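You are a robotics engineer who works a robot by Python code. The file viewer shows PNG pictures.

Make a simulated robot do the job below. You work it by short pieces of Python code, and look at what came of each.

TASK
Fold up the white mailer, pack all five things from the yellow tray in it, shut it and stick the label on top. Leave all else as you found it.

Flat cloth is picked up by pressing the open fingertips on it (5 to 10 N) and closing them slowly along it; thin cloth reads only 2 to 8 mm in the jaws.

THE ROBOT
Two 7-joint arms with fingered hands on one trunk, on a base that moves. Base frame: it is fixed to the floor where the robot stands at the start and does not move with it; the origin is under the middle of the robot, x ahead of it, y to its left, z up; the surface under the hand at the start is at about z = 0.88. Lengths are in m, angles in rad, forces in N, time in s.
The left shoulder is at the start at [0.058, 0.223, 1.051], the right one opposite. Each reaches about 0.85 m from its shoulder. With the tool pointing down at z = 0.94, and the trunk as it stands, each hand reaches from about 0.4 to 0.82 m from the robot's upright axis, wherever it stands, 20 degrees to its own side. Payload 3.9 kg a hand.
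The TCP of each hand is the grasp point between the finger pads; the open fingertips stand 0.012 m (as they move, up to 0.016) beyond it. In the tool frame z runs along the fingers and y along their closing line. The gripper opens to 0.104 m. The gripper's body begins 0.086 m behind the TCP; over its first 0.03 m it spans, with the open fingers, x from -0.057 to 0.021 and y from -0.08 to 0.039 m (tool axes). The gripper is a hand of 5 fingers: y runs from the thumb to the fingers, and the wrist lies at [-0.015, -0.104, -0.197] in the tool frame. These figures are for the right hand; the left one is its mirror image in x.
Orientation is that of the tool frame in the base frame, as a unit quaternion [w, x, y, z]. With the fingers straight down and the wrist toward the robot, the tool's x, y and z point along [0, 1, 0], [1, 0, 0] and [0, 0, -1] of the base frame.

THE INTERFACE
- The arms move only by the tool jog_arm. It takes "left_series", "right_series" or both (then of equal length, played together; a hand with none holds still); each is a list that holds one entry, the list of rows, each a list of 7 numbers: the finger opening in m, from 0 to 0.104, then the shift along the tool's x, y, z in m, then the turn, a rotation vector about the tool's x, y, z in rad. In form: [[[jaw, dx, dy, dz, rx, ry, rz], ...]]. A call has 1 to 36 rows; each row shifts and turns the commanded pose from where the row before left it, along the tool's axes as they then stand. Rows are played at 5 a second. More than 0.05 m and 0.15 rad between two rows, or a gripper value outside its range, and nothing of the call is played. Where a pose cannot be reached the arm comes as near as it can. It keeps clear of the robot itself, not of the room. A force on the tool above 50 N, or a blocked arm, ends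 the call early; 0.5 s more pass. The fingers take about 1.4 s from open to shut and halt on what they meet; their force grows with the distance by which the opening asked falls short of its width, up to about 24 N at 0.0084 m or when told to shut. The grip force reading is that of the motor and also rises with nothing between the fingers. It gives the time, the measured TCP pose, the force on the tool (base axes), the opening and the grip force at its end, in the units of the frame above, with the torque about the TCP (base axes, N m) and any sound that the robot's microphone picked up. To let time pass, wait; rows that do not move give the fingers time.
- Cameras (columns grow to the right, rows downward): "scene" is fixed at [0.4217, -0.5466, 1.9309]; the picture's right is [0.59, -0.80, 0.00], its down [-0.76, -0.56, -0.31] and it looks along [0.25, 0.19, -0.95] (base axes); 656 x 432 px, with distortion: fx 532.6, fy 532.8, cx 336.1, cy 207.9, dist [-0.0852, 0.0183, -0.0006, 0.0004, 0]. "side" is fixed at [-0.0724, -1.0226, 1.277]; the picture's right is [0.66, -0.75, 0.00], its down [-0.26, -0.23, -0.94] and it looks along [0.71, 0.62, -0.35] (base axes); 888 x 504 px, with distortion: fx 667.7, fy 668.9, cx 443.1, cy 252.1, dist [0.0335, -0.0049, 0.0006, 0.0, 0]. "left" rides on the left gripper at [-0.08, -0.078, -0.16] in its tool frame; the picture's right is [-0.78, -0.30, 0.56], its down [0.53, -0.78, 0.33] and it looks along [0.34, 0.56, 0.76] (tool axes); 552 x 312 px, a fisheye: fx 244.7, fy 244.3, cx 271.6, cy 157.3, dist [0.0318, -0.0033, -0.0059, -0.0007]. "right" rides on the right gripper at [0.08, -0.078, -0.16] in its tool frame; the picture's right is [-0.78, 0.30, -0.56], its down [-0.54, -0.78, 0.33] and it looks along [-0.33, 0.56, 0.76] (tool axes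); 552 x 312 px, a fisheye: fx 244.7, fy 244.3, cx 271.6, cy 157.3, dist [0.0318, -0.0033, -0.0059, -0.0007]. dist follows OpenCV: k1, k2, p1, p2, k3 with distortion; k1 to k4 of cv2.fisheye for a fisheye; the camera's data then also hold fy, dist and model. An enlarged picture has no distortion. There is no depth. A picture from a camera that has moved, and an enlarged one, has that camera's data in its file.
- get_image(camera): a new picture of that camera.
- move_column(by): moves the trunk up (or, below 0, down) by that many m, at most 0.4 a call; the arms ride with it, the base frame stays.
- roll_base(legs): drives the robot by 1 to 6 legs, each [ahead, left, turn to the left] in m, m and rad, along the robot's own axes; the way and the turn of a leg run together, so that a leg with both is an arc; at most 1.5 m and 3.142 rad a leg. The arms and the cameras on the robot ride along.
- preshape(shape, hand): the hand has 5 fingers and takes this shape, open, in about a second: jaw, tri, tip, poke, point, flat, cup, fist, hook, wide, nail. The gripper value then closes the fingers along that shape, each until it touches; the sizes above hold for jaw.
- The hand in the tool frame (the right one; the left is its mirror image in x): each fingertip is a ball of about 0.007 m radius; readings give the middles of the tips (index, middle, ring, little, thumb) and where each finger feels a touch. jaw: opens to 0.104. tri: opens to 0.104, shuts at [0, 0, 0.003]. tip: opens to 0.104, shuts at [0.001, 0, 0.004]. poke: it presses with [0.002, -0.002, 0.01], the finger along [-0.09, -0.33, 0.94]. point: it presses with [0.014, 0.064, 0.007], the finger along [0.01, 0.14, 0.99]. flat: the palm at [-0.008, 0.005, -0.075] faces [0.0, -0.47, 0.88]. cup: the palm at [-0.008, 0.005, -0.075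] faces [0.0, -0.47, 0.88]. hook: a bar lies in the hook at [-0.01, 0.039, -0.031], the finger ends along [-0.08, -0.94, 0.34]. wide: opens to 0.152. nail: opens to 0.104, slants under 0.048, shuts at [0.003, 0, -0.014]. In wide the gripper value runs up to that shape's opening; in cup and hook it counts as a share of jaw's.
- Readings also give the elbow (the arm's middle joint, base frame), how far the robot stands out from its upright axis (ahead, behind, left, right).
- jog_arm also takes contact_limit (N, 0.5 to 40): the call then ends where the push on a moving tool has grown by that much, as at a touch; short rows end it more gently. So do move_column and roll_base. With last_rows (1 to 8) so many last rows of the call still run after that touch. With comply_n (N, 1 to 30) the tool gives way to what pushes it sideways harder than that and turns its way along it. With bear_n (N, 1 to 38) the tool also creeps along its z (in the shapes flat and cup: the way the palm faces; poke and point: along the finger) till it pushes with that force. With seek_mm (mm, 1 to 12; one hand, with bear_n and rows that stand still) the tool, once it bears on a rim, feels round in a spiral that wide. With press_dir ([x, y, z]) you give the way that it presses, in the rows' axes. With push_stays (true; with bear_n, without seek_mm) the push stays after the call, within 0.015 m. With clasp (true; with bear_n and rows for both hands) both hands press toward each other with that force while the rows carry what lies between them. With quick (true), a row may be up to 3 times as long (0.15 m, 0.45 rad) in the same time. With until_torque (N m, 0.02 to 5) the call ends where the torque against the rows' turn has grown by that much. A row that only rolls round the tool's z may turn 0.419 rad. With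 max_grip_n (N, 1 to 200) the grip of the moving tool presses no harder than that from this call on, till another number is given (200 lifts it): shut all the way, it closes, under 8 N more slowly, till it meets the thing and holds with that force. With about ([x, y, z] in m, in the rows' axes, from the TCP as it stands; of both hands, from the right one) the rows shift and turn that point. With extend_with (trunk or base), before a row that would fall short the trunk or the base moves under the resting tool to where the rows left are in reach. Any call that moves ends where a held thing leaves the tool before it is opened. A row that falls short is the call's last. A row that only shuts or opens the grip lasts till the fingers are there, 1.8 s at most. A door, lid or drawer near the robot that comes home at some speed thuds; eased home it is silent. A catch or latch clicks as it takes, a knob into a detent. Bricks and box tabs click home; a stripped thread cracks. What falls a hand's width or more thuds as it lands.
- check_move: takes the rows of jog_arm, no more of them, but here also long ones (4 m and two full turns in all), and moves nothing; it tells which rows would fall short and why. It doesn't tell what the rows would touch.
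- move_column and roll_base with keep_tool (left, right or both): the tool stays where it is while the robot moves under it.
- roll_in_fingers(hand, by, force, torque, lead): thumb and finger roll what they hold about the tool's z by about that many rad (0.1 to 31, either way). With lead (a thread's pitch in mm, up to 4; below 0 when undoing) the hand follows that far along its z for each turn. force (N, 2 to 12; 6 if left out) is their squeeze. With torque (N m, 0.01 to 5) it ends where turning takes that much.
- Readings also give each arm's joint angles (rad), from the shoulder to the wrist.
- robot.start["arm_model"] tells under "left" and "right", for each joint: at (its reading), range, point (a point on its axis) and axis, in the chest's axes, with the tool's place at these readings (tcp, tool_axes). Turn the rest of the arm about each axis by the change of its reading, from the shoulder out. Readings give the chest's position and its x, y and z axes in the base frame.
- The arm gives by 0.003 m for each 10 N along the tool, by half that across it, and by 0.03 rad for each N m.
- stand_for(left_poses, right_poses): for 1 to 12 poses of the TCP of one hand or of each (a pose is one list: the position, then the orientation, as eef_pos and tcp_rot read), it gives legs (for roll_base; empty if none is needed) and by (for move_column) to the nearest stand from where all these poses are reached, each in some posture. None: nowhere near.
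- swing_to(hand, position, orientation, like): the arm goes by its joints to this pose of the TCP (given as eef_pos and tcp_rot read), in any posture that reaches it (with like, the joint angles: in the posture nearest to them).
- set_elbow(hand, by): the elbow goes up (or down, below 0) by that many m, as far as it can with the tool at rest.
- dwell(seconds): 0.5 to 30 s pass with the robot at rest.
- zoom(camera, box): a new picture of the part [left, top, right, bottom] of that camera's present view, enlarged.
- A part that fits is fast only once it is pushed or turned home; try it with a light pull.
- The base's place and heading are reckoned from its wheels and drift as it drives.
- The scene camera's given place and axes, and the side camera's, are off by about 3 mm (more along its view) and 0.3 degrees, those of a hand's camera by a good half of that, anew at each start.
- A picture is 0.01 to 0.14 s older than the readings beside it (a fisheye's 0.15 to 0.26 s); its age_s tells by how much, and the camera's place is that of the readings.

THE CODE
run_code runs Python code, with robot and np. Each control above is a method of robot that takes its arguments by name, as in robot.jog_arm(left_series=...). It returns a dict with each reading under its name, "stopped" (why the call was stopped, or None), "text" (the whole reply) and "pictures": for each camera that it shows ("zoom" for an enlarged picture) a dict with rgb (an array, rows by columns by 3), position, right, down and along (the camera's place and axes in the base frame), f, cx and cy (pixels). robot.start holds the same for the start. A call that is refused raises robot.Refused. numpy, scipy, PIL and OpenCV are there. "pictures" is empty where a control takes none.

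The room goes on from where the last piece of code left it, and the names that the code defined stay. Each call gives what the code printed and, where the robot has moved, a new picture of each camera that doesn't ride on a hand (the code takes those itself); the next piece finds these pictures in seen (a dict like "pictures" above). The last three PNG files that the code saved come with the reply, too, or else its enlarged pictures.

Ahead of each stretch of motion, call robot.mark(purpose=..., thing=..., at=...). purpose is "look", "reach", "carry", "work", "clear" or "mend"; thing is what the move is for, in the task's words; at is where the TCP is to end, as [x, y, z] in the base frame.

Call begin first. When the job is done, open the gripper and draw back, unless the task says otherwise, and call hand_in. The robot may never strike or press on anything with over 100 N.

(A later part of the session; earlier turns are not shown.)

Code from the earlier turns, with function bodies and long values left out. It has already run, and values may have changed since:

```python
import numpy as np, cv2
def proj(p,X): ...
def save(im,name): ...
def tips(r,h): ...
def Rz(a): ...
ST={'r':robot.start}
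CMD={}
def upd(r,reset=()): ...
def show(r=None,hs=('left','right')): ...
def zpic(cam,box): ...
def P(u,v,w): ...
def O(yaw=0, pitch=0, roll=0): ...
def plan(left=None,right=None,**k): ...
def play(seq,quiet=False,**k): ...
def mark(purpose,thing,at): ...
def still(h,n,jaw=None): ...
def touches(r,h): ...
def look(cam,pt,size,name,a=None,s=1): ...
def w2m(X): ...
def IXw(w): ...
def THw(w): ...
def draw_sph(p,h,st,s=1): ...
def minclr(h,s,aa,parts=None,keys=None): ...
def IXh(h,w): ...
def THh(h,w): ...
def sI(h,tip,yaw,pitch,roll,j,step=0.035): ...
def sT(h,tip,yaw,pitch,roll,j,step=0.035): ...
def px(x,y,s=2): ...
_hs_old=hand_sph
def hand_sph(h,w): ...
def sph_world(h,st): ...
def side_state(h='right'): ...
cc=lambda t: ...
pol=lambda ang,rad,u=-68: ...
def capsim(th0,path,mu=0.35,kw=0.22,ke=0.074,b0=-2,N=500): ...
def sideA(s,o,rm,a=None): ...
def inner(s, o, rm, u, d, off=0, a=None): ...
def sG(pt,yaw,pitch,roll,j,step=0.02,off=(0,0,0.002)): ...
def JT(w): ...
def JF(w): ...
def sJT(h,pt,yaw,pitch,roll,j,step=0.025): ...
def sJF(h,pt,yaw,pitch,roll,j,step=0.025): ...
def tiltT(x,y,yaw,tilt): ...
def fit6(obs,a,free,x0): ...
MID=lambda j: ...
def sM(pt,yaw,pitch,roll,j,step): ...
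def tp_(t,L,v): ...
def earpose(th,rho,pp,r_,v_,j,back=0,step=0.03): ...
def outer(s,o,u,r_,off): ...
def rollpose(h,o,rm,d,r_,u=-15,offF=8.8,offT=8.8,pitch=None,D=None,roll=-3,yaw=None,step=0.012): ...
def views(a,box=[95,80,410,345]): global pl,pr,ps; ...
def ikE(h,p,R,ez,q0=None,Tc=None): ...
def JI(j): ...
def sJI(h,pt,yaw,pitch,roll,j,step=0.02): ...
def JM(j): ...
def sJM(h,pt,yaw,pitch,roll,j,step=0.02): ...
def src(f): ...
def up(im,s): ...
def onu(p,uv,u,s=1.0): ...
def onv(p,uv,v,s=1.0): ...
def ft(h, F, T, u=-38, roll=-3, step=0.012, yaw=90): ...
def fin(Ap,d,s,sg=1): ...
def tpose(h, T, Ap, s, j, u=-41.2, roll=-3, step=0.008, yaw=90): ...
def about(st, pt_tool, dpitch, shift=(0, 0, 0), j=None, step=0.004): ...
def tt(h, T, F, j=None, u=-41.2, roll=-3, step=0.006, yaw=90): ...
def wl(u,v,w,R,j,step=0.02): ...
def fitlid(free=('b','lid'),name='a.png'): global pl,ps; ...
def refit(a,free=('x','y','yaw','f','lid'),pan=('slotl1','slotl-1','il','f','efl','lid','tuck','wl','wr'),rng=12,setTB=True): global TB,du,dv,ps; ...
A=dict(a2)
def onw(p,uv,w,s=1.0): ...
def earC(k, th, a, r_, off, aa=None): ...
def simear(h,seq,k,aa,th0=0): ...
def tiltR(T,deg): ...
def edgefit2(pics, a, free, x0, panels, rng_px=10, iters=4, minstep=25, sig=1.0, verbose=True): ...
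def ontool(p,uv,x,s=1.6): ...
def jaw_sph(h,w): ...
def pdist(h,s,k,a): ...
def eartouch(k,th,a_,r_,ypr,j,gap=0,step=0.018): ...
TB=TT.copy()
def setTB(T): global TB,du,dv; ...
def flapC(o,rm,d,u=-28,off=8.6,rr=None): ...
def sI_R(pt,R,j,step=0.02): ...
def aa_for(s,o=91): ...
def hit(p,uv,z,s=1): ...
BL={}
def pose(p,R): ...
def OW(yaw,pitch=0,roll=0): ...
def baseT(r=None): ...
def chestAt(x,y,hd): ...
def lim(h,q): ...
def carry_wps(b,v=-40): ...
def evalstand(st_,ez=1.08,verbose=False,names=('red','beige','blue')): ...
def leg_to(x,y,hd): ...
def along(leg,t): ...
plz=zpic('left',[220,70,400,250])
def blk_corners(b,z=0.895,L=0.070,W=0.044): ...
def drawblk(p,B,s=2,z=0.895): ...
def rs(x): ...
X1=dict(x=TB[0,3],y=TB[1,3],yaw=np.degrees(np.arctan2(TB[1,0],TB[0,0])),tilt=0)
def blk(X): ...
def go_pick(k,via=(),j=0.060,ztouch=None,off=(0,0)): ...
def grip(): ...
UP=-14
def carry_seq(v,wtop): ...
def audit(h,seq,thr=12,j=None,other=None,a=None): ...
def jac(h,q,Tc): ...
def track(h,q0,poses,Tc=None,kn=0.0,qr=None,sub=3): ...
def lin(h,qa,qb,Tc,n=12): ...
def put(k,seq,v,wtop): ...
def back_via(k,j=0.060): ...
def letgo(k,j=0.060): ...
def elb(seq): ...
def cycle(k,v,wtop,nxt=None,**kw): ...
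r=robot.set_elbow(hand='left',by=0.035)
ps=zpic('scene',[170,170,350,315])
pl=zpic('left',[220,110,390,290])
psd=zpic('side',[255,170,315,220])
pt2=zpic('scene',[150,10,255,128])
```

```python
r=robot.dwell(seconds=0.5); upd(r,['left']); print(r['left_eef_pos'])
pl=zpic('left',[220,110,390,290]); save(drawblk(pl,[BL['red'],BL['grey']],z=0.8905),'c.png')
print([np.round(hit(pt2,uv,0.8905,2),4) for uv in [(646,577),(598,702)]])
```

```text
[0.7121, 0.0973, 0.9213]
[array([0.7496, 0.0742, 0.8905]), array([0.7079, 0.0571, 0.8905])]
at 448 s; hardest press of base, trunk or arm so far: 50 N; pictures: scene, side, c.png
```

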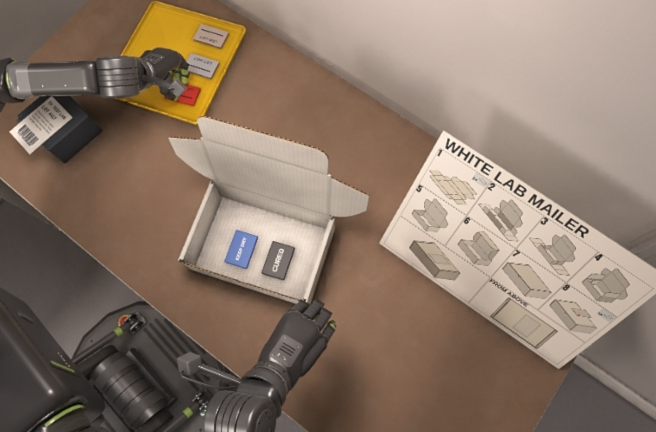

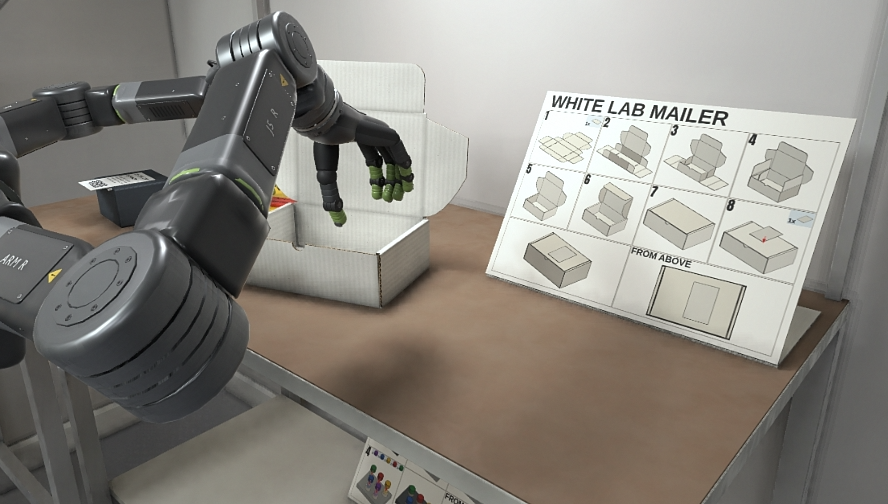

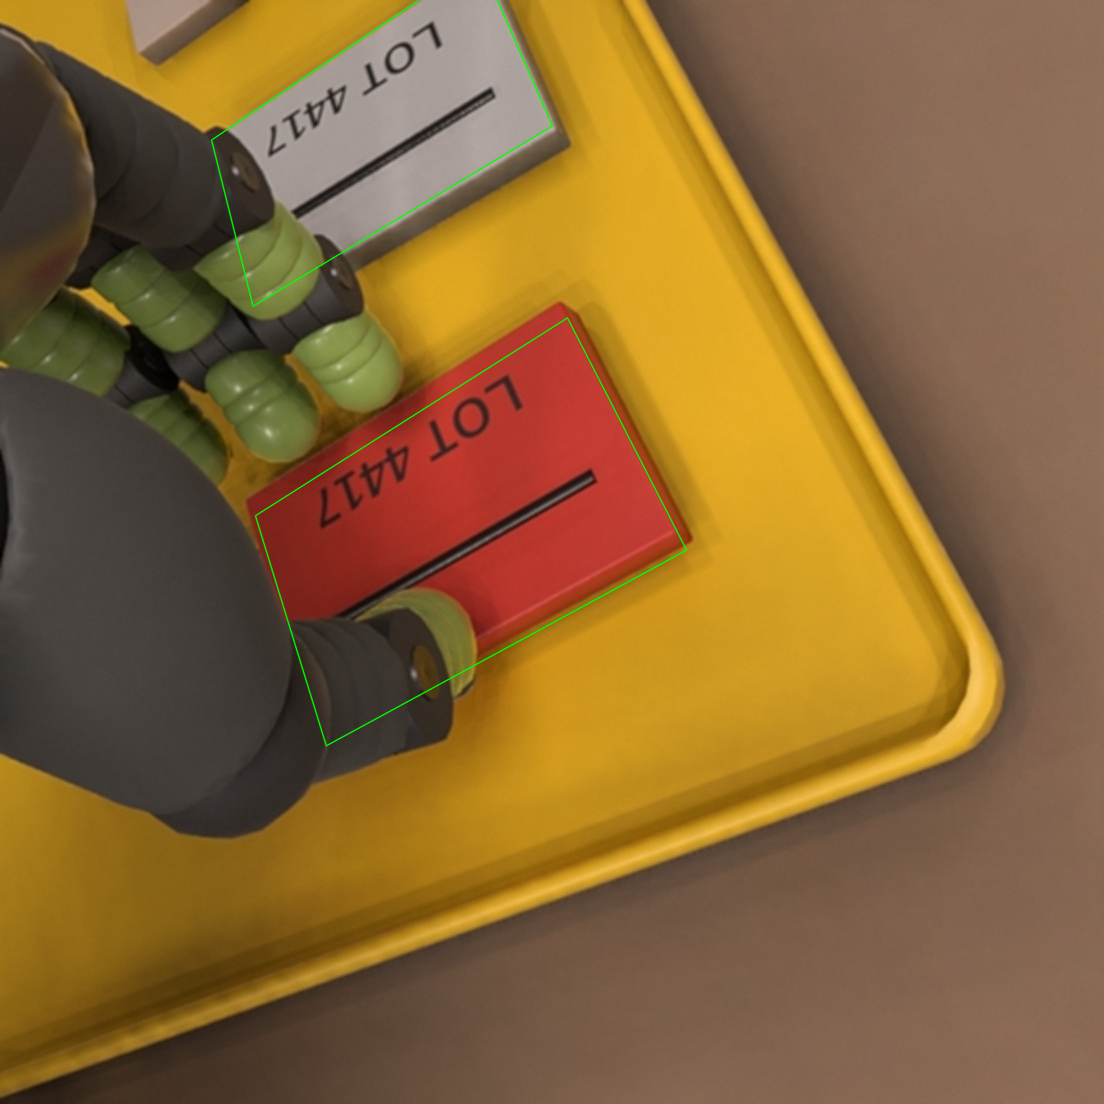

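```python
BL['red']=BL['red']+[0.0030,0.0005,1.0]
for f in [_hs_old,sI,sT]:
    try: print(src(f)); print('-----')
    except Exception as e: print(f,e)
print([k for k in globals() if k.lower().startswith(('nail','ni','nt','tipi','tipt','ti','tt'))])
for w in (0.056,0.044):
    S=hand_sph('left',w); print(w,{k:np.round(v[v[:,2].argmax()]*1000,1).tolist() for k,v in S.items()})
```

```text
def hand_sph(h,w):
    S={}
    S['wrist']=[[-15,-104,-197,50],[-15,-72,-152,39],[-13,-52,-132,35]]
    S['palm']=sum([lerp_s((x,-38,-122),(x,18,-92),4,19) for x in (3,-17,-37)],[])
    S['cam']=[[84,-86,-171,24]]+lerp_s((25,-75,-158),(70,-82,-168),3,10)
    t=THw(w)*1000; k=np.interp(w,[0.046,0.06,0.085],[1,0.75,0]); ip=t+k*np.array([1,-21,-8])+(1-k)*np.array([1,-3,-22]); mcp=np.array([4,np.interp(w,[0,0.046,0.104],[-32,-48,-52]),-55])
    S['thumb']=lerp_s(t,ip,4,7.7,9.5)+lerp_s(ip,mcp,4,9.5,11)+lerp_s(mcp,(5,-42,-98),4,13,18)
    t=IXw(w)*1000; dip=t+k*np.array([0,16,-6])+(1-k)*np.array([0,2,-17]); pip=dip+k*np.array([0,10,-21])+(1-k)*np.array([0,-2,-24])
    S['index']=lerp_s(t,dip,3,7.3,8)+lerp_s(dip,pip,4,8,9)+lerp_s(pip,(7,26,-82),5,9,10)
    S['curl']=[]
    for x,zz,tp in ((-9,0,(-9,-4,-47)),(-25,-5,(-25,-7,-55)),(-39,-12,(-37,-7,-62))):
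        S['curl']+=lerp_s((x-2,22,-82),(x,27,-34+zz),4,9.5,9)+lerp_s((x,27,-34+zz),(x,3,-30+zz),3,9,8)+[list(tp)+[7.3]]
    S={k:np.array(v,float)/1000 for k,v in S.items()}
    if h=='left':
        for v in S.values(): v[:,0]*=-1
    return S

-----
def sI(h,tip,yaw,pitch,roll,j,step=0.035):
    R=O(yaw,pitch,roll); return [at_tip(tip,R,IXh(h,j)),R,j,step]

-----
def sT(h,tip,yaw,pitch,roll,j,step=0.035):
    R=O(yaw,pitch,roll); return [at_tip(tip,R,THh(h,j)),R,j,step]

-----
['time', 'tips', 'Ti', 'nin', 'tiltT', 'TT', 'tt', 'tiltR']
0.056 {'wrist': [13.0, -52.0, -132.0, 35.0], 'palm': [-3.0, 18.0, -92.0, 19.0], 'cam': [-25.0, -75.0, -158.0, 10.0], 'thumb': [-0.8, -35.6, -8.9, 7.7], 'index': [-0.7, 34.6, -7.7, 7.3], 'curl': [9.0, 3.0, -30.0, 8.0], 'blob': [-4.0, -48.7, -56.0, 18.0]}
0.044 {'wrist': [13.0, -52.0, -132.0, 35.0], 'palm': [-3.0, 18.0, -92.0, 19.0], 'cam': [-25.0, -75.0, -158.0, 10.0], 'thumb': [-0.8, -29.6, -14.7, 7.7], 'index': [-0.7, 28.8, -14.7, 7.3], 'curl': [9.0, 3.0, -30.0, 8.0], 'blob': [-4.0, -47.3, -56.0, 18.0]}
at 448 s; hardest press of base, trunk or arm so far: 50 N; pictures: none, as the robot has not moved
```

```python
mark('mend','red thing in the yellow tray',np.r_[BL['red'][:2],0.895])
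r=robot.preshape(shape='tri',hand='left'); upd(r); CMD['left'][2]=0.104; print(r['left_fingertips'],r['left_gripper_width'],r['left_eef_pos'],r['left_contact_force'])
```

```text
[[-0.0081, 0.0552, 0.0036], [0.0089, 0.058, 0.0039], [0.0263, -0.0069, -0.0521], [0.036, -0.0091, -0.0575], [-0.0005, -0.0569, 0.0022]] 0.0987 [0.712, 0.0973, 0.9211] [0.0, 0.1, 0.7]
at 449 s; hardest press of base, trunk or arm so far: 50 N; pictures: scene, side
```

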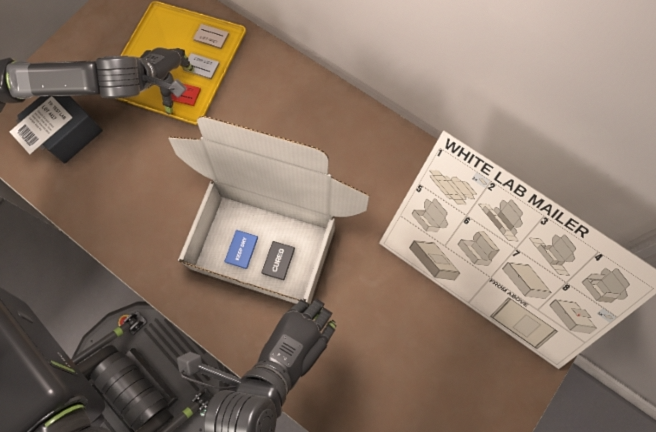

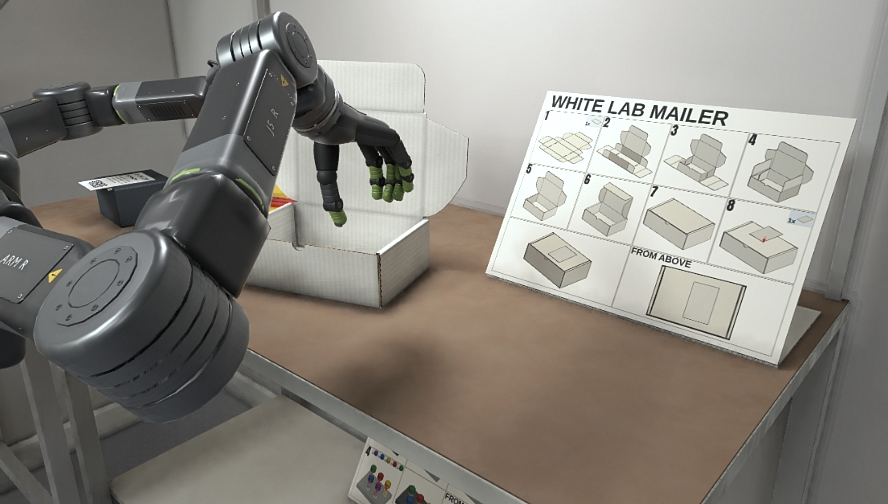

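```python
def land_grip(k,j=0.056,off=(0,0)):
    r=play(still('left',3,j),bear_n=4,quiet=True); print('land',r['left_eef_pos'],np.round(r['left_contact_force'],1),touches(r,'left'))
    r=play(still('left',3,0.03),bear_n=3,max_grip_n=8,quiet=True); CMD['left'][2]=0.03
    print('grip',r['left_gripper_width'],r['left_gripper_force'],np.round(r['left_contact_force'],1),touches(r,'left'),np.round(w2m(tips(r,'left'))[[0,1,4]],1).tolist()); return r
b=BL['red']; R=OW(b[2],1.2,0); c=np.r_[b[:2],0]
seq=plan(left=[[c+[0,0,0.914],R,0.056,0.002],[c+[0,0,0.8985],R,0.056,0.005]])
r=play(seq,quiet=True); print(r['left_gripper_width'],r['left_contact_force'],np.round(w2m(tips(r,'left')),1))
r=land_grip('red')
pl=zpic('left',[220,130,350,270]); save(pl['rgb'],'c.png')
```

```text
0.055 [-0.3, -0.5, -0.8] [[317.1 285.6  12. ]
 [317.1 301.9  13.1]
 [272.4 317.2  71.1]
 [270.9 328.5  78.1]
 [246.1 290.6  12.9]]
land [0.7138, 0.0993, 0.8961] [0.6 0.7 4. ] {'th': [241.4, 288.6, 0.7]}
grip 0.0386 8.3 [-0.4 -0.8  4.1] {'idx': [300.4, 287.5, 10.6], 'mid': [300.6, 304.2, 9.7], 'th': [254.3, 292.2, 8.3]} [[306.5, 287.9, 10.3], [305.7, 304.5, 11.4], [251.4, 293.1, 11.1]]
at 454 s; hardest press of base, trunk or arm so far: 50 N; pictures: scene, side, c.png
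```

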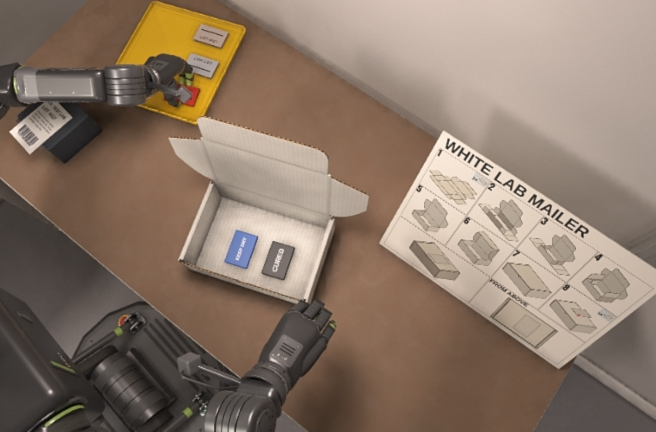

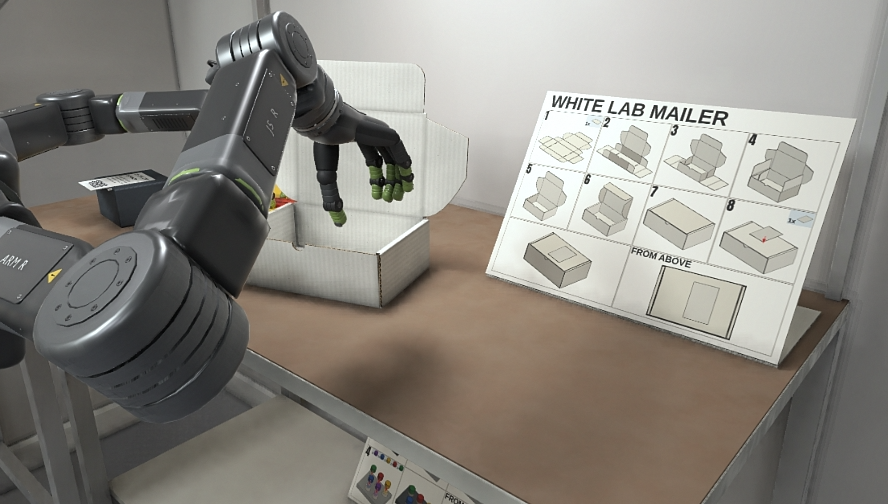

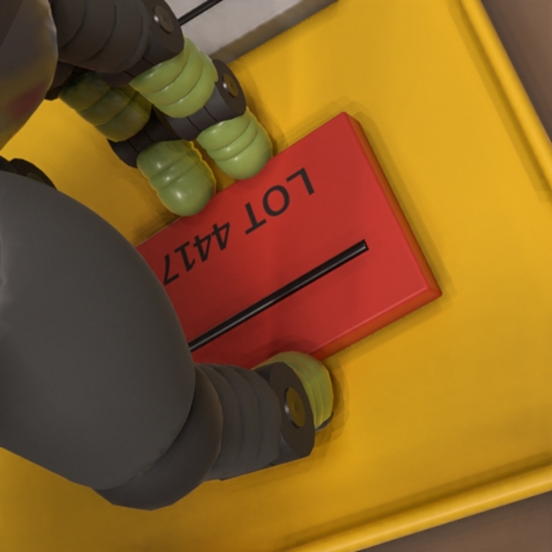

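```python
def lift_test(k):
    c,R,j=CMD['left'][:3]
    mark('carry',k+' thing into the white mailer',c+[0,0,0.016])
    r=play(plan(left=[[c+[0,0,0.004],R,j,0.002],[c+[0,0,0.016],R,j,0.006]]),quiet=True)
    print('lift',r['stopped'],r['left_gripper_width'],r['left_gripper_force'],np.round(r['left_contact_force'],1),touches(r,'left'),np.round(w2m(tips(r,'left'))[[0,1,4]],1).tolist()); return r
r=lift_test('red')
pl=zpic('left',[220,130,350,270]); save(pl['rgb'],'c.png')
psd=zpic('side',[255,170,315,220]); save(psd['rgb'],'b.png')
```

```text
lift None 0.0384 8.1 [-0.3 -0.8 -0.3] {'idx': [302.5, 285.9, 23.8], 'mid': [301.5, 302.7, 22.7], 'th': [256.5, 292.6, 22.6]} [[307.5, 286.3, 24.0], [306.6, 302.9, 25.1], [252.3, 291.5, 24.8]]
at 455 s; hardest press of base, trunk or arm so far: 50 N; pictures: scene, side, c.png, b.png
```

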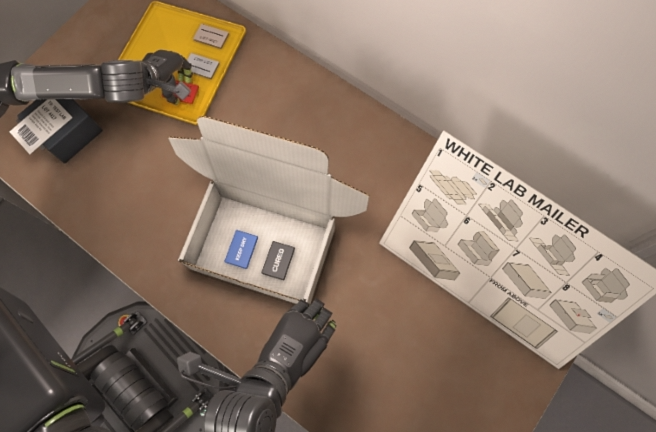

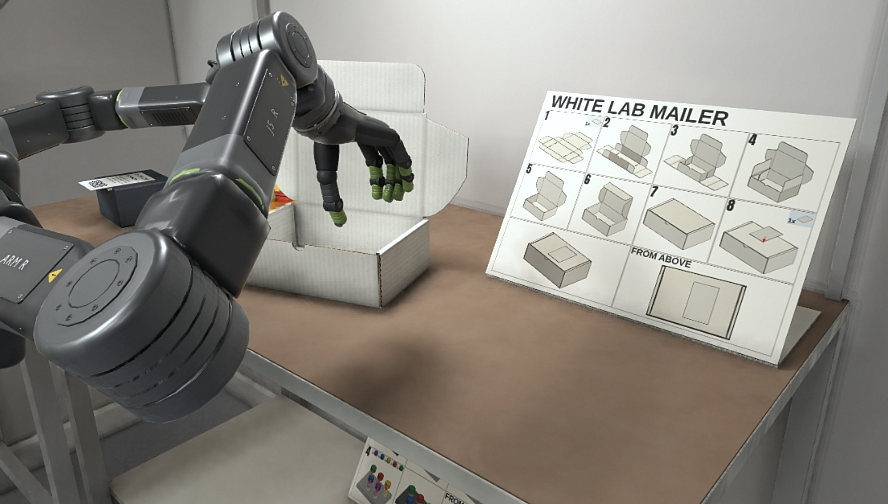

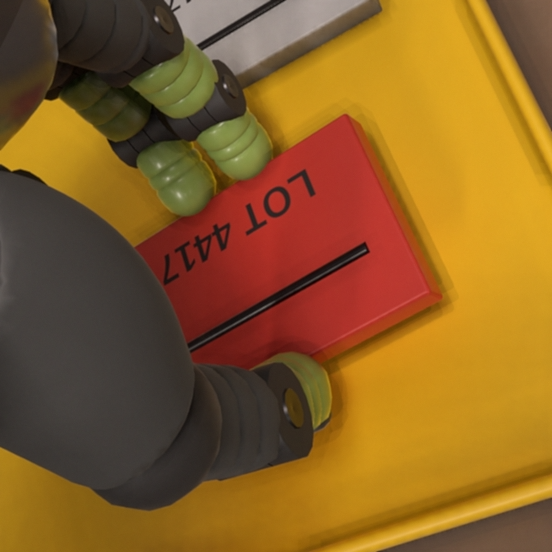

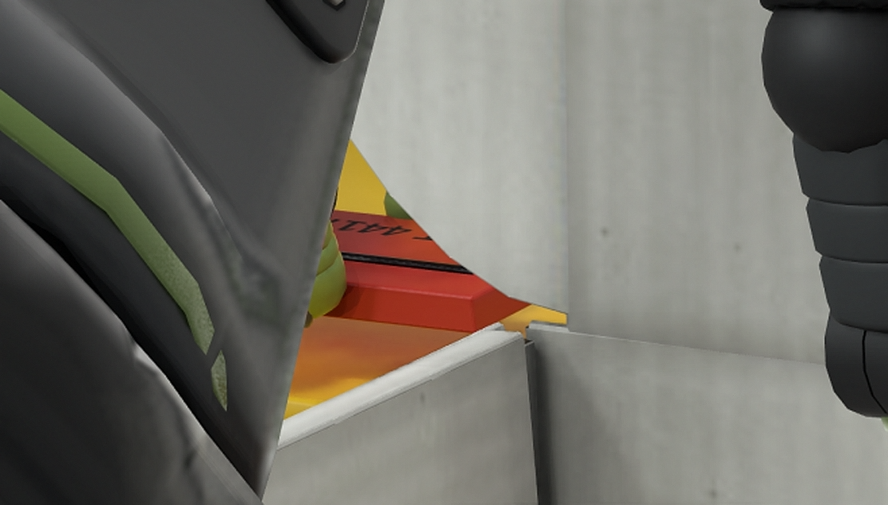

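```python
def carry_seq(v,wtop,lifted=False):
    c,R,j=CMD['left'][:3]; m=w2m(c); y0=np.degrees(np.arctan2((TB[:3,:3].T@R)[1,1],(TB[:3,:3].T@R)[0,1]))
    W=([] if lifted else [[c+[0,0,0.004],R,j,0.002],[c+[0,0,0.016],R,j,0.008]])+[[np.r_[c[:2]+[-0.006,-0.003],0.935],R,j,0.016],wl(m[0]*0.45+125*0.55,m[1]*0.45+295*0.55,95,O(y0-22,3),j,0.035),wl(100,285,120,O(-48,6),j,0.04),wl(5,205,125,O(-76,6),j,0.04),wl(UP,v*0.5+50,120,O(-88,2),j,0.04),wl(UP,v,85,O(-90),j,0.035),wl(UP,v,wtop+13+16,O(-90),j,0.025),wl(UP,v,wtop+13+5,O(-90),j,0.008)]
    return plan(left=W,astep=0.13)
def go_pick2(k,via,j=0.056,off=(0,0)):
    b=BL[k]; R=OW(b[2],0.6,0); c=np.r_[b[:2],0]+Rz(b[2])@[off[0],off[1],0]
    seq=plan(left=list(via)+[[c+[-0.004,0,0.94],R,j,0.035],[c+[0,0,0.909],R,j,0.018],[c+[0,0,0.8995],R,j,0.006]],astep=0.14)
    a_=audit('left',seq,thr=15,other=CMD['right']); e_=elb(seq); print(a_,e_)
    if e_[0]<1.045 or e_[1]>0.001 or any(kk[1]!='base' for kk in a_): return None
    mark('reach',k+' thing in the yellow tray',c+[0,0,0.896])
    r=play(seq,quiet=True); print(r['stopped'],r['left_eef_pos'],r['left_gripper_width'],r['left_contact_force'],r['left_elbow'],touches(r,'left')); return r
def deliver(k,v,wtop,lifted=False):
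    seq=carry_seq(v,wtop,lifted); a_=audit('left',seq,thr=15,j=0.045,other=CMD['right']); e_=elb(seq); print(a_,e_)
    if e_[0]<1.045 or e_[1]>0.001 or any(kk[1]!='base' for kk in a_): return False
    r=put(k,seq,v,wtop)
    if r is None or not r['stopped']: return False
    letgo(k,0.056); return True
if deliver('red',-38,14,True):
    r=go_pick2('grey',back_via('grey',0.056))
    robot.dwell(seconds=0.5)
    pl=zpic('left',[220,130,350,270]); save(pl['rgb'],'c.png')
ps=zpic('scene',[170,170,350,315]); save(ps['rgb'],'a.png')
```

```text
{} (np.float64(1.079), np.float64(0.0), array([ 1.79,  0.06, -1.48,  1.39,  1.44, -1.05,  0.28]))
over stopped in row 21 (left hand): the held thing left the tool; the commanded pose is now the measured one 0.0285 7.4 [0.  0.2 0.1] [0.4771, 0.0896, 1.0984] []
t 459.5 stopped stopped in row 21 (left hand): the held thing left the tool; the commanded pose is now the measured one
  | left joints allow a turn about the tool's z of: [1.222, -1.571]
  | hardest press of base, trunk or arm so far: 50 N
  | stops so far: 1
  | stopped in row 21 (left hand): the held thing left the tool; the commanded pose is now the measured one
left uvz [-16.7 -31.8 970.5] F [0.1 0.2 0.1] w 0.0285 gf 7.4 tri q [ 1.88  0.06 -1.38  1.4   1.5  -1.16  0.28] cmd-meas [0. 0. 0.] 0.0
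    idx [-24.6 -51.2 967.8] mid [ -7.8 -50.7 967.6] thumb [-16.1 -14.4 969.6] {}
right uvz [-146.3 -131.4 1048.4] F [-0.4  0.  -0.4] w 0.0591 gf 0.0 jaw q [ 2.1   1.43 -1.3   2.17  1.57 -1.34  0.54] cmd-meas [ 1.8 -0.3  0.4] 0.2
    idx [-108.7 -134.3 1051.3] mid [-112.5 -150.1 1050.8] thumb [-182.5 -123.4 1040.3] {}
at 459 s; hardest press of base, trunk or arm so far: 50 N; pictures: scene, side, a.png
```

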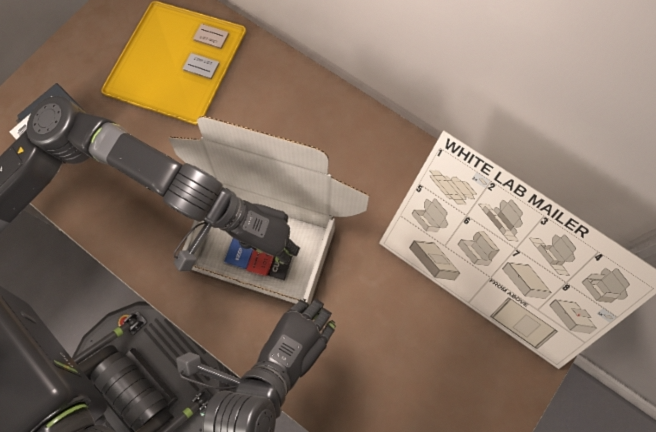

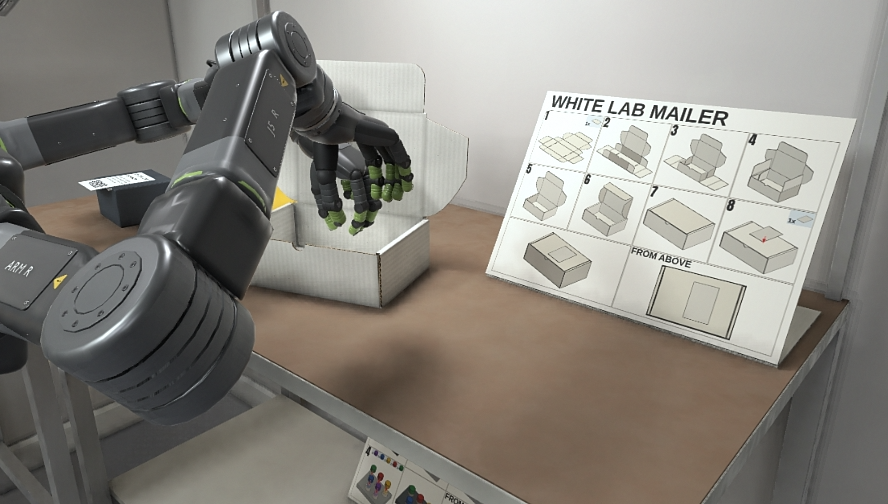

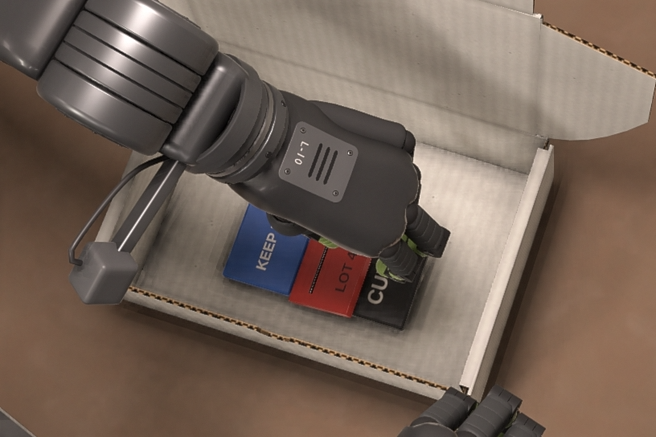

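```python
print([l for l in ST['r']['text'].split('\n') if 'heard' in l])
for w in (0.06,0.056,0.052,0.05,0.048,0.046,0.044,0.04): print(w,np.round(IXw(w)*1000,1),np.round(THw(w)*1000,1))
p=look('right',P(-10,0,10),60,'b.png')
ps=zpic('scene',[150,100,390,320]); T_,aa,d_=edgefit2([ps],A,['x','y','yaw'],X1,['wr','tuck','f','or'],rng_px=8); print(X1)
```

```text
[]
0.06 [ 0.7 36.5 -4. ] [  0.8 -37.5  -5. ]
0.056 [ 0.7 34.6 -7.7] [  0.8 -35.6  -8.9]
0.052 [  0.7  32.8 -11.4] [  0.8 -33.6 -12.8]
0.05 [  0.7  31.8 -12.5] [  0.8 -32.6 -13.4]
0.048 [  0.7  30.8 -13.6] [  0.8 -31.6 -14.1]
0.046 [  0.7  29.8 -14.7] [  0.8 -30.6 -14.7]
0.044 [  0.7  28.8 -14.7] [  0.8 -29.6 -14.7]
0.04 [  0.7  26.8 -14.6] [  0.8 -27.6 -14.6]
{'x': 0.5454, 'y': -0.2716, 'yaw': 19.2446} n 131 inl 126 med 0.05
{'x': np.float64(0.5451638859369573), 'y': np.float64(-0.27124883928349075), 'yaw': np.float64(19.201158194838897), 'tilt': 0}
at 459 s; hardest press of base, trunk or arm so far: 50 N; pictures: b.png
```

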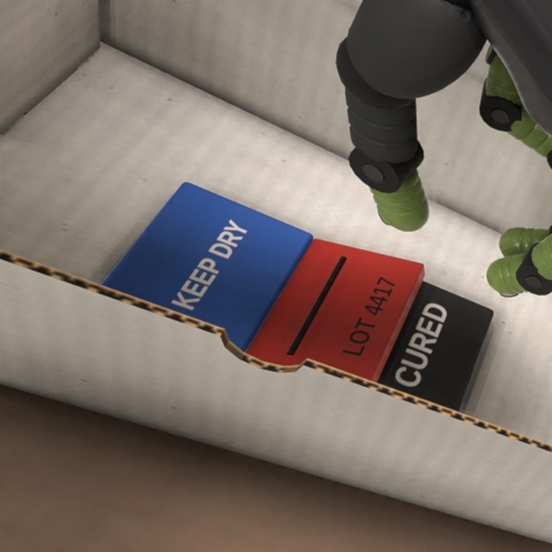

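```python
mark('reach','grey thing in the yellow tray',np.r_[BL['grey'][:2],0.877])
r=robot.dwell(seconds=0.5); upd(r,['left'])
r=robot.preshape(shape='nail',hand='left'); upd(r); CMD['left'][2]=0.104; print(r['left_fingertips'])
NM=lambda j:(IXw(j)+THw(j))/2*[-1,1,1]
def sN(pt,R,j,step): return [np.array(pt)-R@NM(j),R,j,step]
def to_plate(k,j=0.049,first=()):
    b=BL[k]; R=OW(b[2],0,0); c=np.r_[b[:2],0]; m=w2m(np.r_[b[:2],0.9]); y0=b[2]-X1['yaw']
    W=list(first)+[wl(5,205,115,O(-76,6),j,0.04),wl(100,285,110,O(-48,6),j,0.04),wl(m[0]*0.5+125*0.5,m[1]*0.5+295*0.5,85,O(y0-20,3),j,0.04),sN(c+[-0.004,0,0.935],R,j,0.03),sN(c+[0,0,0.9035],R,j,0.012)]
    seq=plan(left=W,astep=0.14); a_=audit('left',seq,thr=15,other=CMD['right']); e_=elb(seq); print(a_,e_)
    if e_[0]<1.045 or e_[1]>0.001 or any(kk[1]!='base' for kk in a_): return None
    mark('reach',k+' thing in the yellow tray',c+[0,0,0.877])
    r=play(seq,quiet=True); r=robot.dwell(seconds=0.5); upd(r); print(r['stopped'],r['left_eef_pos'],r['left_gripper_width'],r['left_contact_force'],r['left_elbow'],np.round(tips(r,'left')[[0,4]],4)); return r
def showtips(p,r,k,s=2):
    im=drawblk(p,[BL[k]],s=s,z=0.8895)
    for t in tips(r,'left')[[0,4]]:
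        for q,col in ((t,(255,0,0)),(np.r_[t[:2],0.8895],(0,0,255))):
            uv=((proj(p,q)+.5)*s-.5).reshape(-1); cv2.circle(im,tuple(int(v) for v in uv),4,col,-1)
    return im
r=to_plate('grey',first=[wl(UP,40,108,O(-88,2),0.07,0.035)])
if r: pl=zpic('left',[200,120,350,280]); save(showtips(pl,r,'grey'),'c.png')
```

```text
[[-0.0013, 0.0552, 0.0037], [0.009, -0.0041, -0.0453], [0.0246, -0.0063, -0.0541], [0.0359, -0.0078, -0.0623], [-0.0001, -0.058, 0.0025]]
{} (np.float64(1.059), np.float64(0.0), array([ 1.76,  0.66, -1.49,  1.23,  1.01, -1.32,  1.04]))
None [0.7954, 0.1156, 0.8902] 0.0495 [-0.5, -0.2, -0.7] [0.4475, 0.2838, 1.0581] [[0.8262 0.123  0.9024]
 [0.7648 0.1074 0.9045]]
at 466 s; hardest press of base, trunk or arm so far: 50 N; pictures: scene, side, c.png
```

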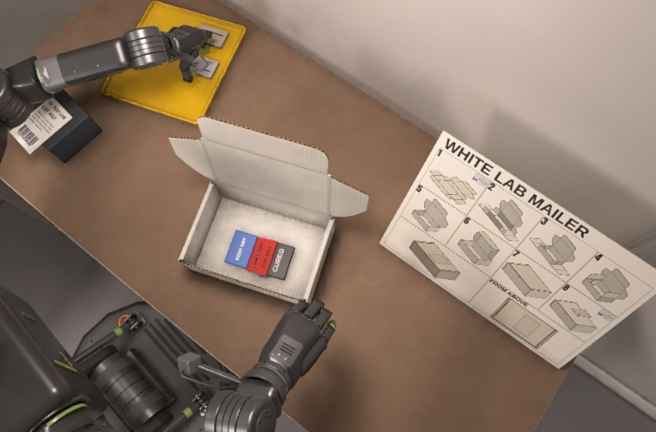

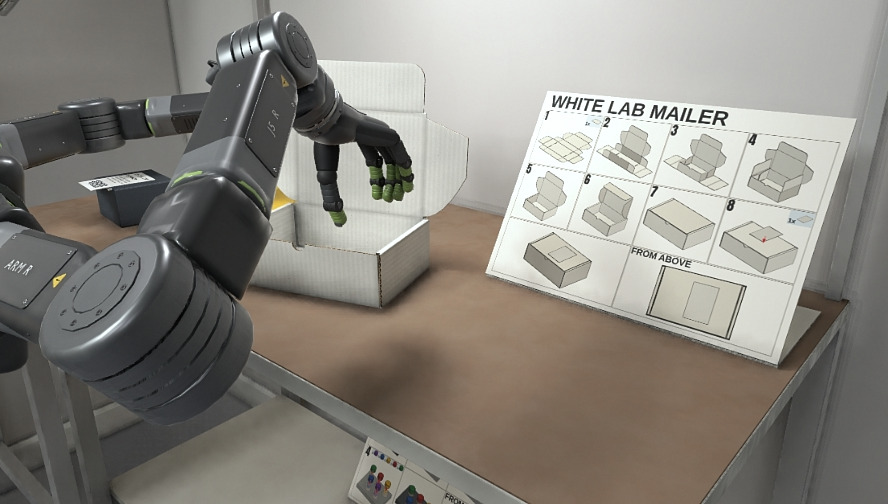

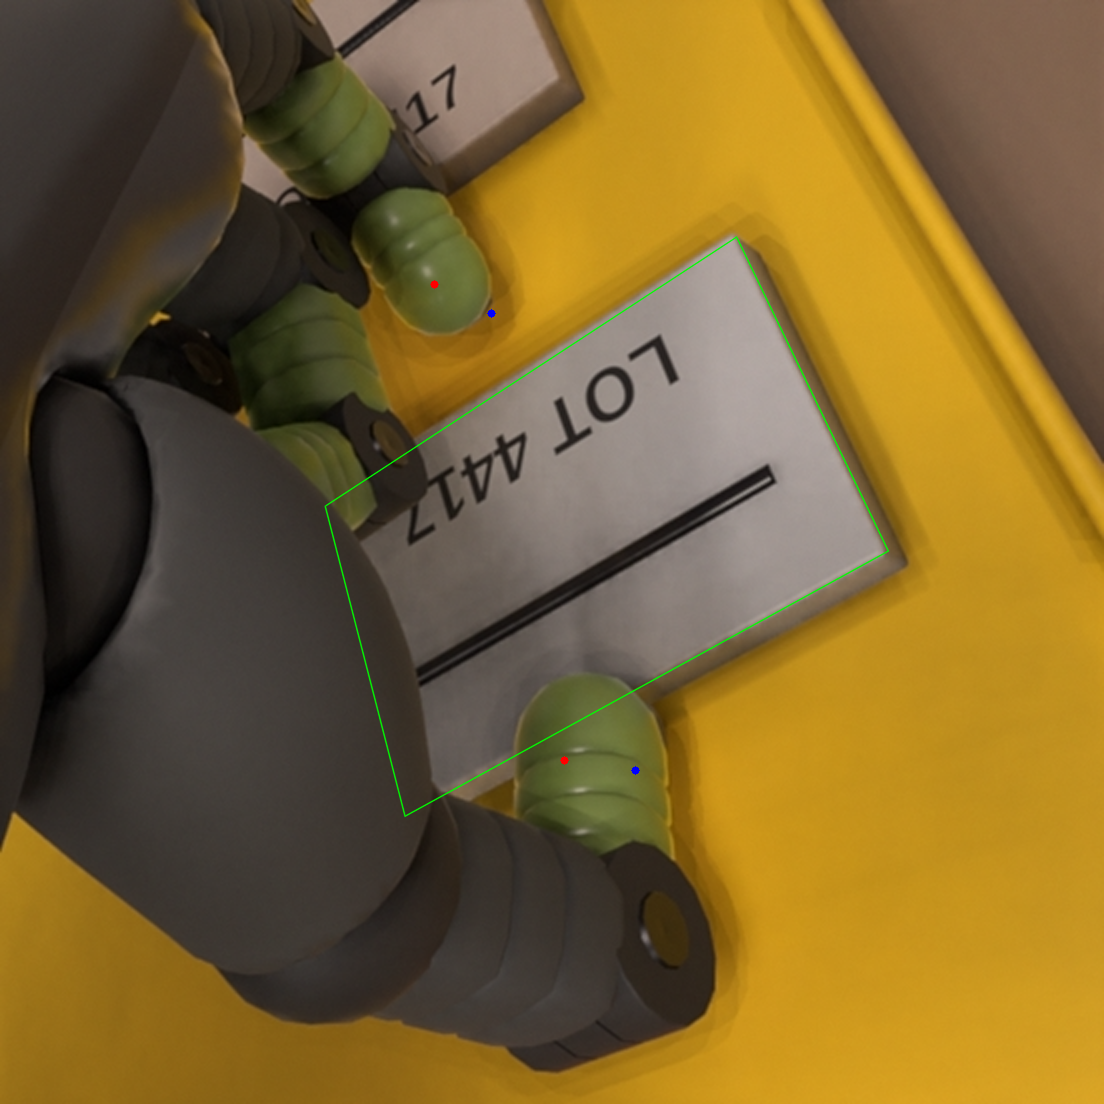

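```python
def nail_grip(k,dy=-0.001,j=0.049,dx=0.0):
    c,R=CMD['left'][:2]; sh=R@np.array([dx,dy,0])
    mark('reach',k+' thing in the yellow tray',c+sh+[0,0,-0.012])
    r=play(plan(left=[[c+sh+[0,0,-0.004],R,j,0.003],[c+sh+[0,0,-0.017],R,j,0.003]]),contact_limit=2.0,quiet=True); print('touch',r['stopped'] is not None,r['left_eef_pos'],touches(r,'left'))
    if r['left_eef_pos'][2]>0.8815: return None
    r=play(still('left',2,j),bear_n=5,quiet=True); print('land',r['left_eef_pos'],np.round(r['left_contact_force'],1),touches(r,'left'))
    r=play(still('left',3,0.03),bear_n=4,max_grip_n=6,quiet=True); CMD['left'][2]=0.03
    print('grip',r['left_gripper_width'],r['left_gripper_force'],np.round(r['left_contact_force'],1),touches(r,'left'),np.round(w2m(tips(r,'left'))[[0,4]],1).tolist()); return r
r=nail_grip('grey')
pl=zpic('left',[200,120,350,280]); save(showtips(pl,ST['r'],'grey'),'c.png')
```

```text
touch True [0.7931, 0.1142, 0.8793] {'idx': [388.6, 276.3, 2.6]}
land [0.7928, 0.1145, 0.879] [-0.8 -0.5  3. ] {'idx': [388.7, 277.6, 1.9], 'th': [333.9, 287.0, 1.9]}
grip 0.0416 6.2 [0.  0.3 2.4] {'idx': [384.8, 279.6, 6.3], 'th': [340.8, 283.5, 8.3]} [[390.4, 279.8, 9.1], [335.5, 283.0, 8.3]]
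at 470 s; hardest press of base, trunk or arm so far: 50 N; pictures: scene, side, c.png
```

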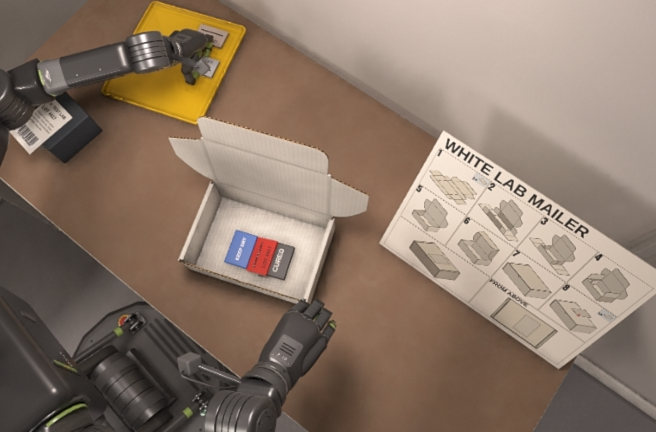

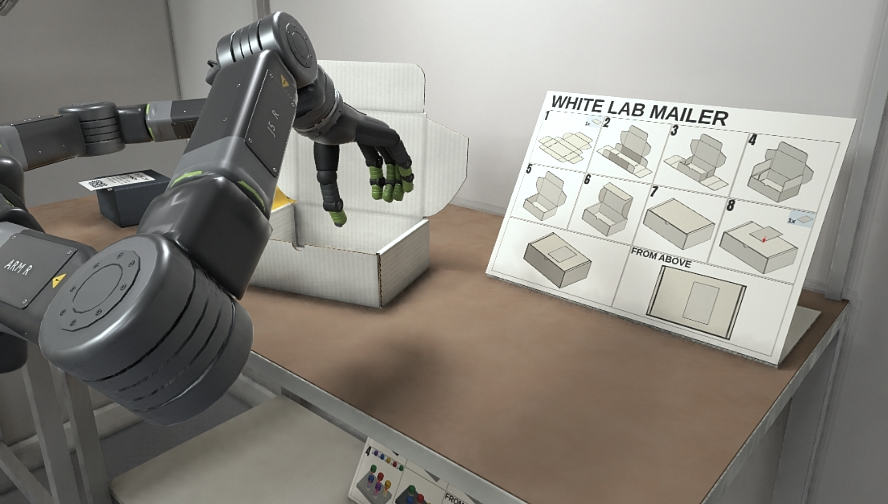

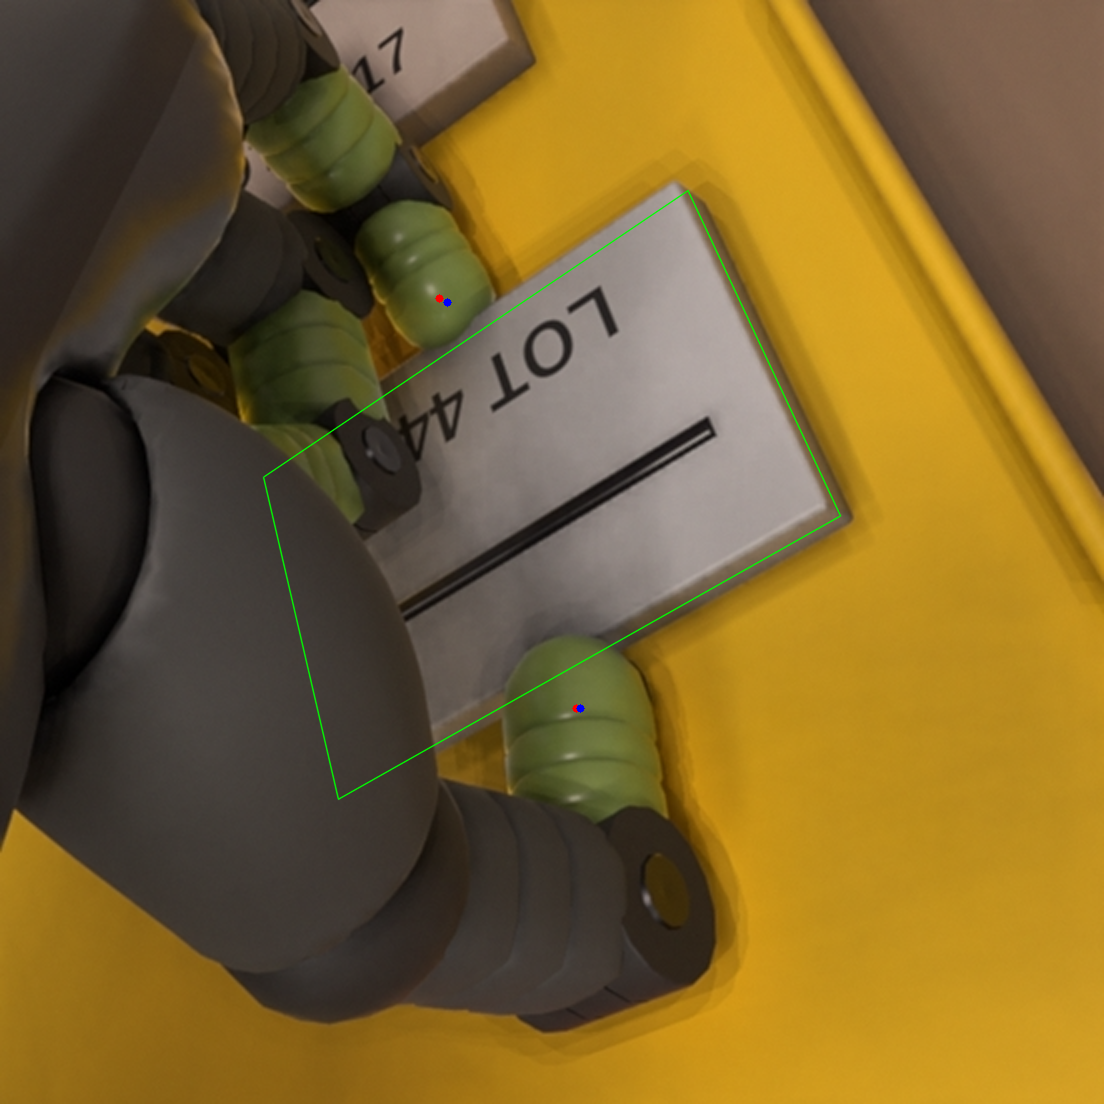

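```python
def deliverN(k,v,wtop,u=UP):
    c,R,j=CMD['left'][:3]; m=w2m(c); y0=np.degrees(np.arctan2((TB[:3,:3].T@R)[1,1],(TB[:3,:3].T@R)[0,1])); wt=wtop-4.7
    W=[[c+[0,0,0.004],R,j,0.002],[c+[0,0,0.016],R,j,0.008],[np.r_[c[:2]+[-0.006,-0.003],0.92],R,j,0.016],wl(m[0]*0.45+125*0.55,m[1]*0.45+295*0.55,78,O(y0-22,3),j,0.035),wl(100,285,100,O(-48,5),j,0.04),wl(5,205,106,O(-76,4),j,0.04),wl(u,min(v+35,75),102,O(-88,1),j,0.04),wl(u,v,72,O(-90),j,0.035),wl(u,v,wt+20,O(-90),j,0.025),wl(u,v,wt+8,O(-90),j,0.008)]
    seq=plan(left=W,astep=0.13); a_=audit('left',seq,thr=12,j=0.044,other=CMD['right']); e_=elb(seq); print(a_,e_)
    if e_[0]<1.045 or e_[1]>0.001 or any(kk[1]!='base' and vv[0]<6 for kk,vv in a_.items()): return None
    mark('carry',k+' thing into the white mailer',P(u,v,wt))
    r=play(seq,quiet=True); print('over',r['stopped'],r['left_gripper_width'],r['left_gripper_force'],np.round(r['left_contact_force'],1),r['left_elbow'],[l for l in r['text'].split('\n') if 'heard' in l])
    if r['stopped'] or r['left_gripper_width']<0.036: show(r); return None
    r=play(plan(left=[wl(u,v,wt-5,O(-90),j,0.002)]),contact_limit=1.5,quiet=True); show(r,('left',)); return r
r=deliverN('grey',40,10)
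p=look('right',P(-10,20,20),60,'b.png')
```

```text
{} (np.float64(1.054), np.float64(0.0), array([ 1.75,  0.29, -1.46,  1.73,  1.36, -1.08,  0.39]))
over None 0.0411 5.9 [-0.8  0.5 -1. ] [0.4819, 0.167, 1.0562] []
t 477.4 stopped stopped in row 6 (left hand): the force on the tool changed by as much as was asked; the commanded pose now lies on the row's line, as far along as the tool got
  | left joints allow a turn about the tool's z of: [2.094, -2.443]
  | hardest press of base, trunk or arm so far: 50 N
  | stops so far: 1
  | stopped in row 6 (left hand): the force on the tool changed by as much as was asked; the commanded pose now lies on the row's line, as far along as the tool got
left uvz [-14.7  38.8 885.8] F [-0.1 -0.1  0.7] w 0.0411 gf 5.5 nail q [ 1.73  0.3  -1.46  1.74  1.34 -1.07  0.4 ] cmd-meas [0. 0. 0.] 0.0
    idx [-15.4  12.5 900.5] mid [ -5.6  40.4 945.6] thumb [-16.8  66.3 900.7] {'left_touch': [[-0.0011, 0.0254, -0.0129], None, None, None, [-0.0019, -0.022, -0.0142]]}
at 477 s; hardest press of base, trunk or arm so far: 50 N; pictures: scene, side, b.png
```

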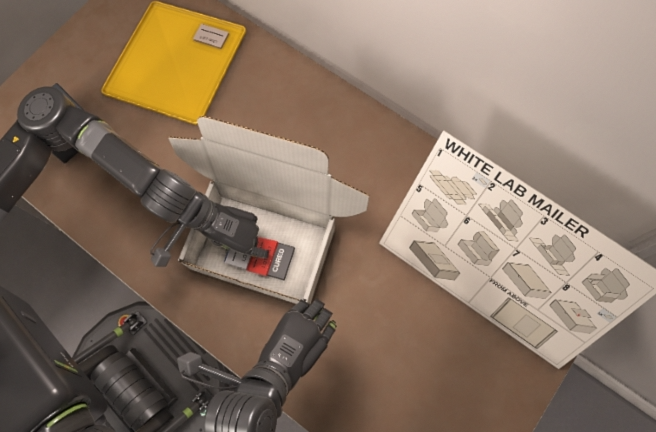

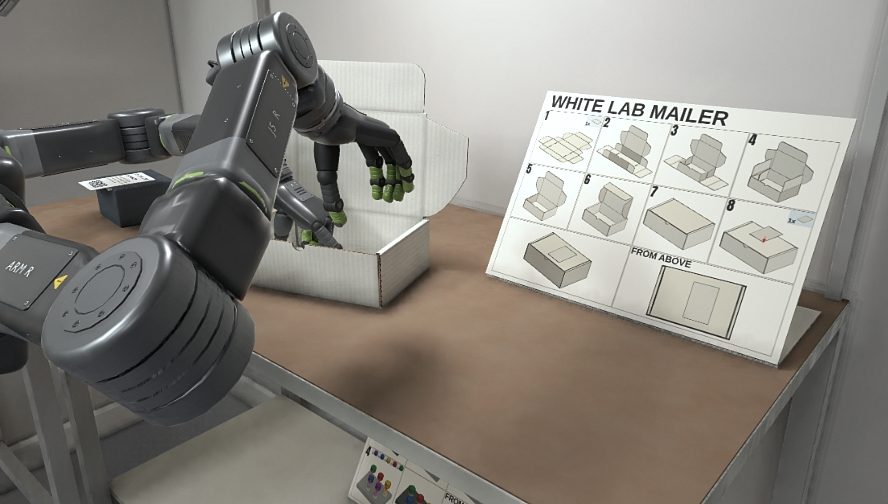

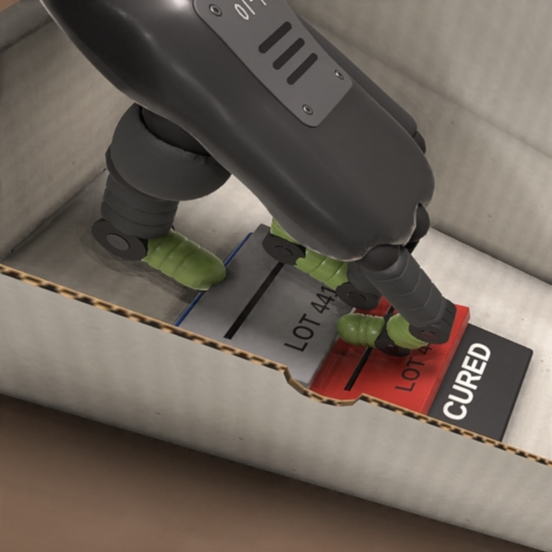

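```python
pt3=zpic('scene',[185,10,255,60]); b=BL['beige']; Rb_=Rz(b[2])
def ovl(p,s):
    im=cv2.resize(p['rgb'],None,fx=s,fy=s,interpolation=cv2.INTER_CUBIC)
    for d,z,col in ((0.040,0.884,(0,0,255)),(0.048,0.894,(255,0,0)),(0.052,0.894,(0,255,0))):
        X=np.array([np.r_[b[:2],z]+Rb_@[d,y,0] for y in np.linspace(-0.02,0.02,5)]); uv=(proj(p,X)+.5)*s-.5
        cv2.polylines(im,[np.round(uv*16).astype(np.int32)],False,col,1,cv2.LINE_AA,4)
    return im
save(ovl(pt3,2),'a.png'); im=ovl(plz,4); save(im[150:950,300:1200],'c.png')
```

```text
at 477 s; hardest press of base, trunk or arm so far: 50 N; pictures: a.png, c.png
```

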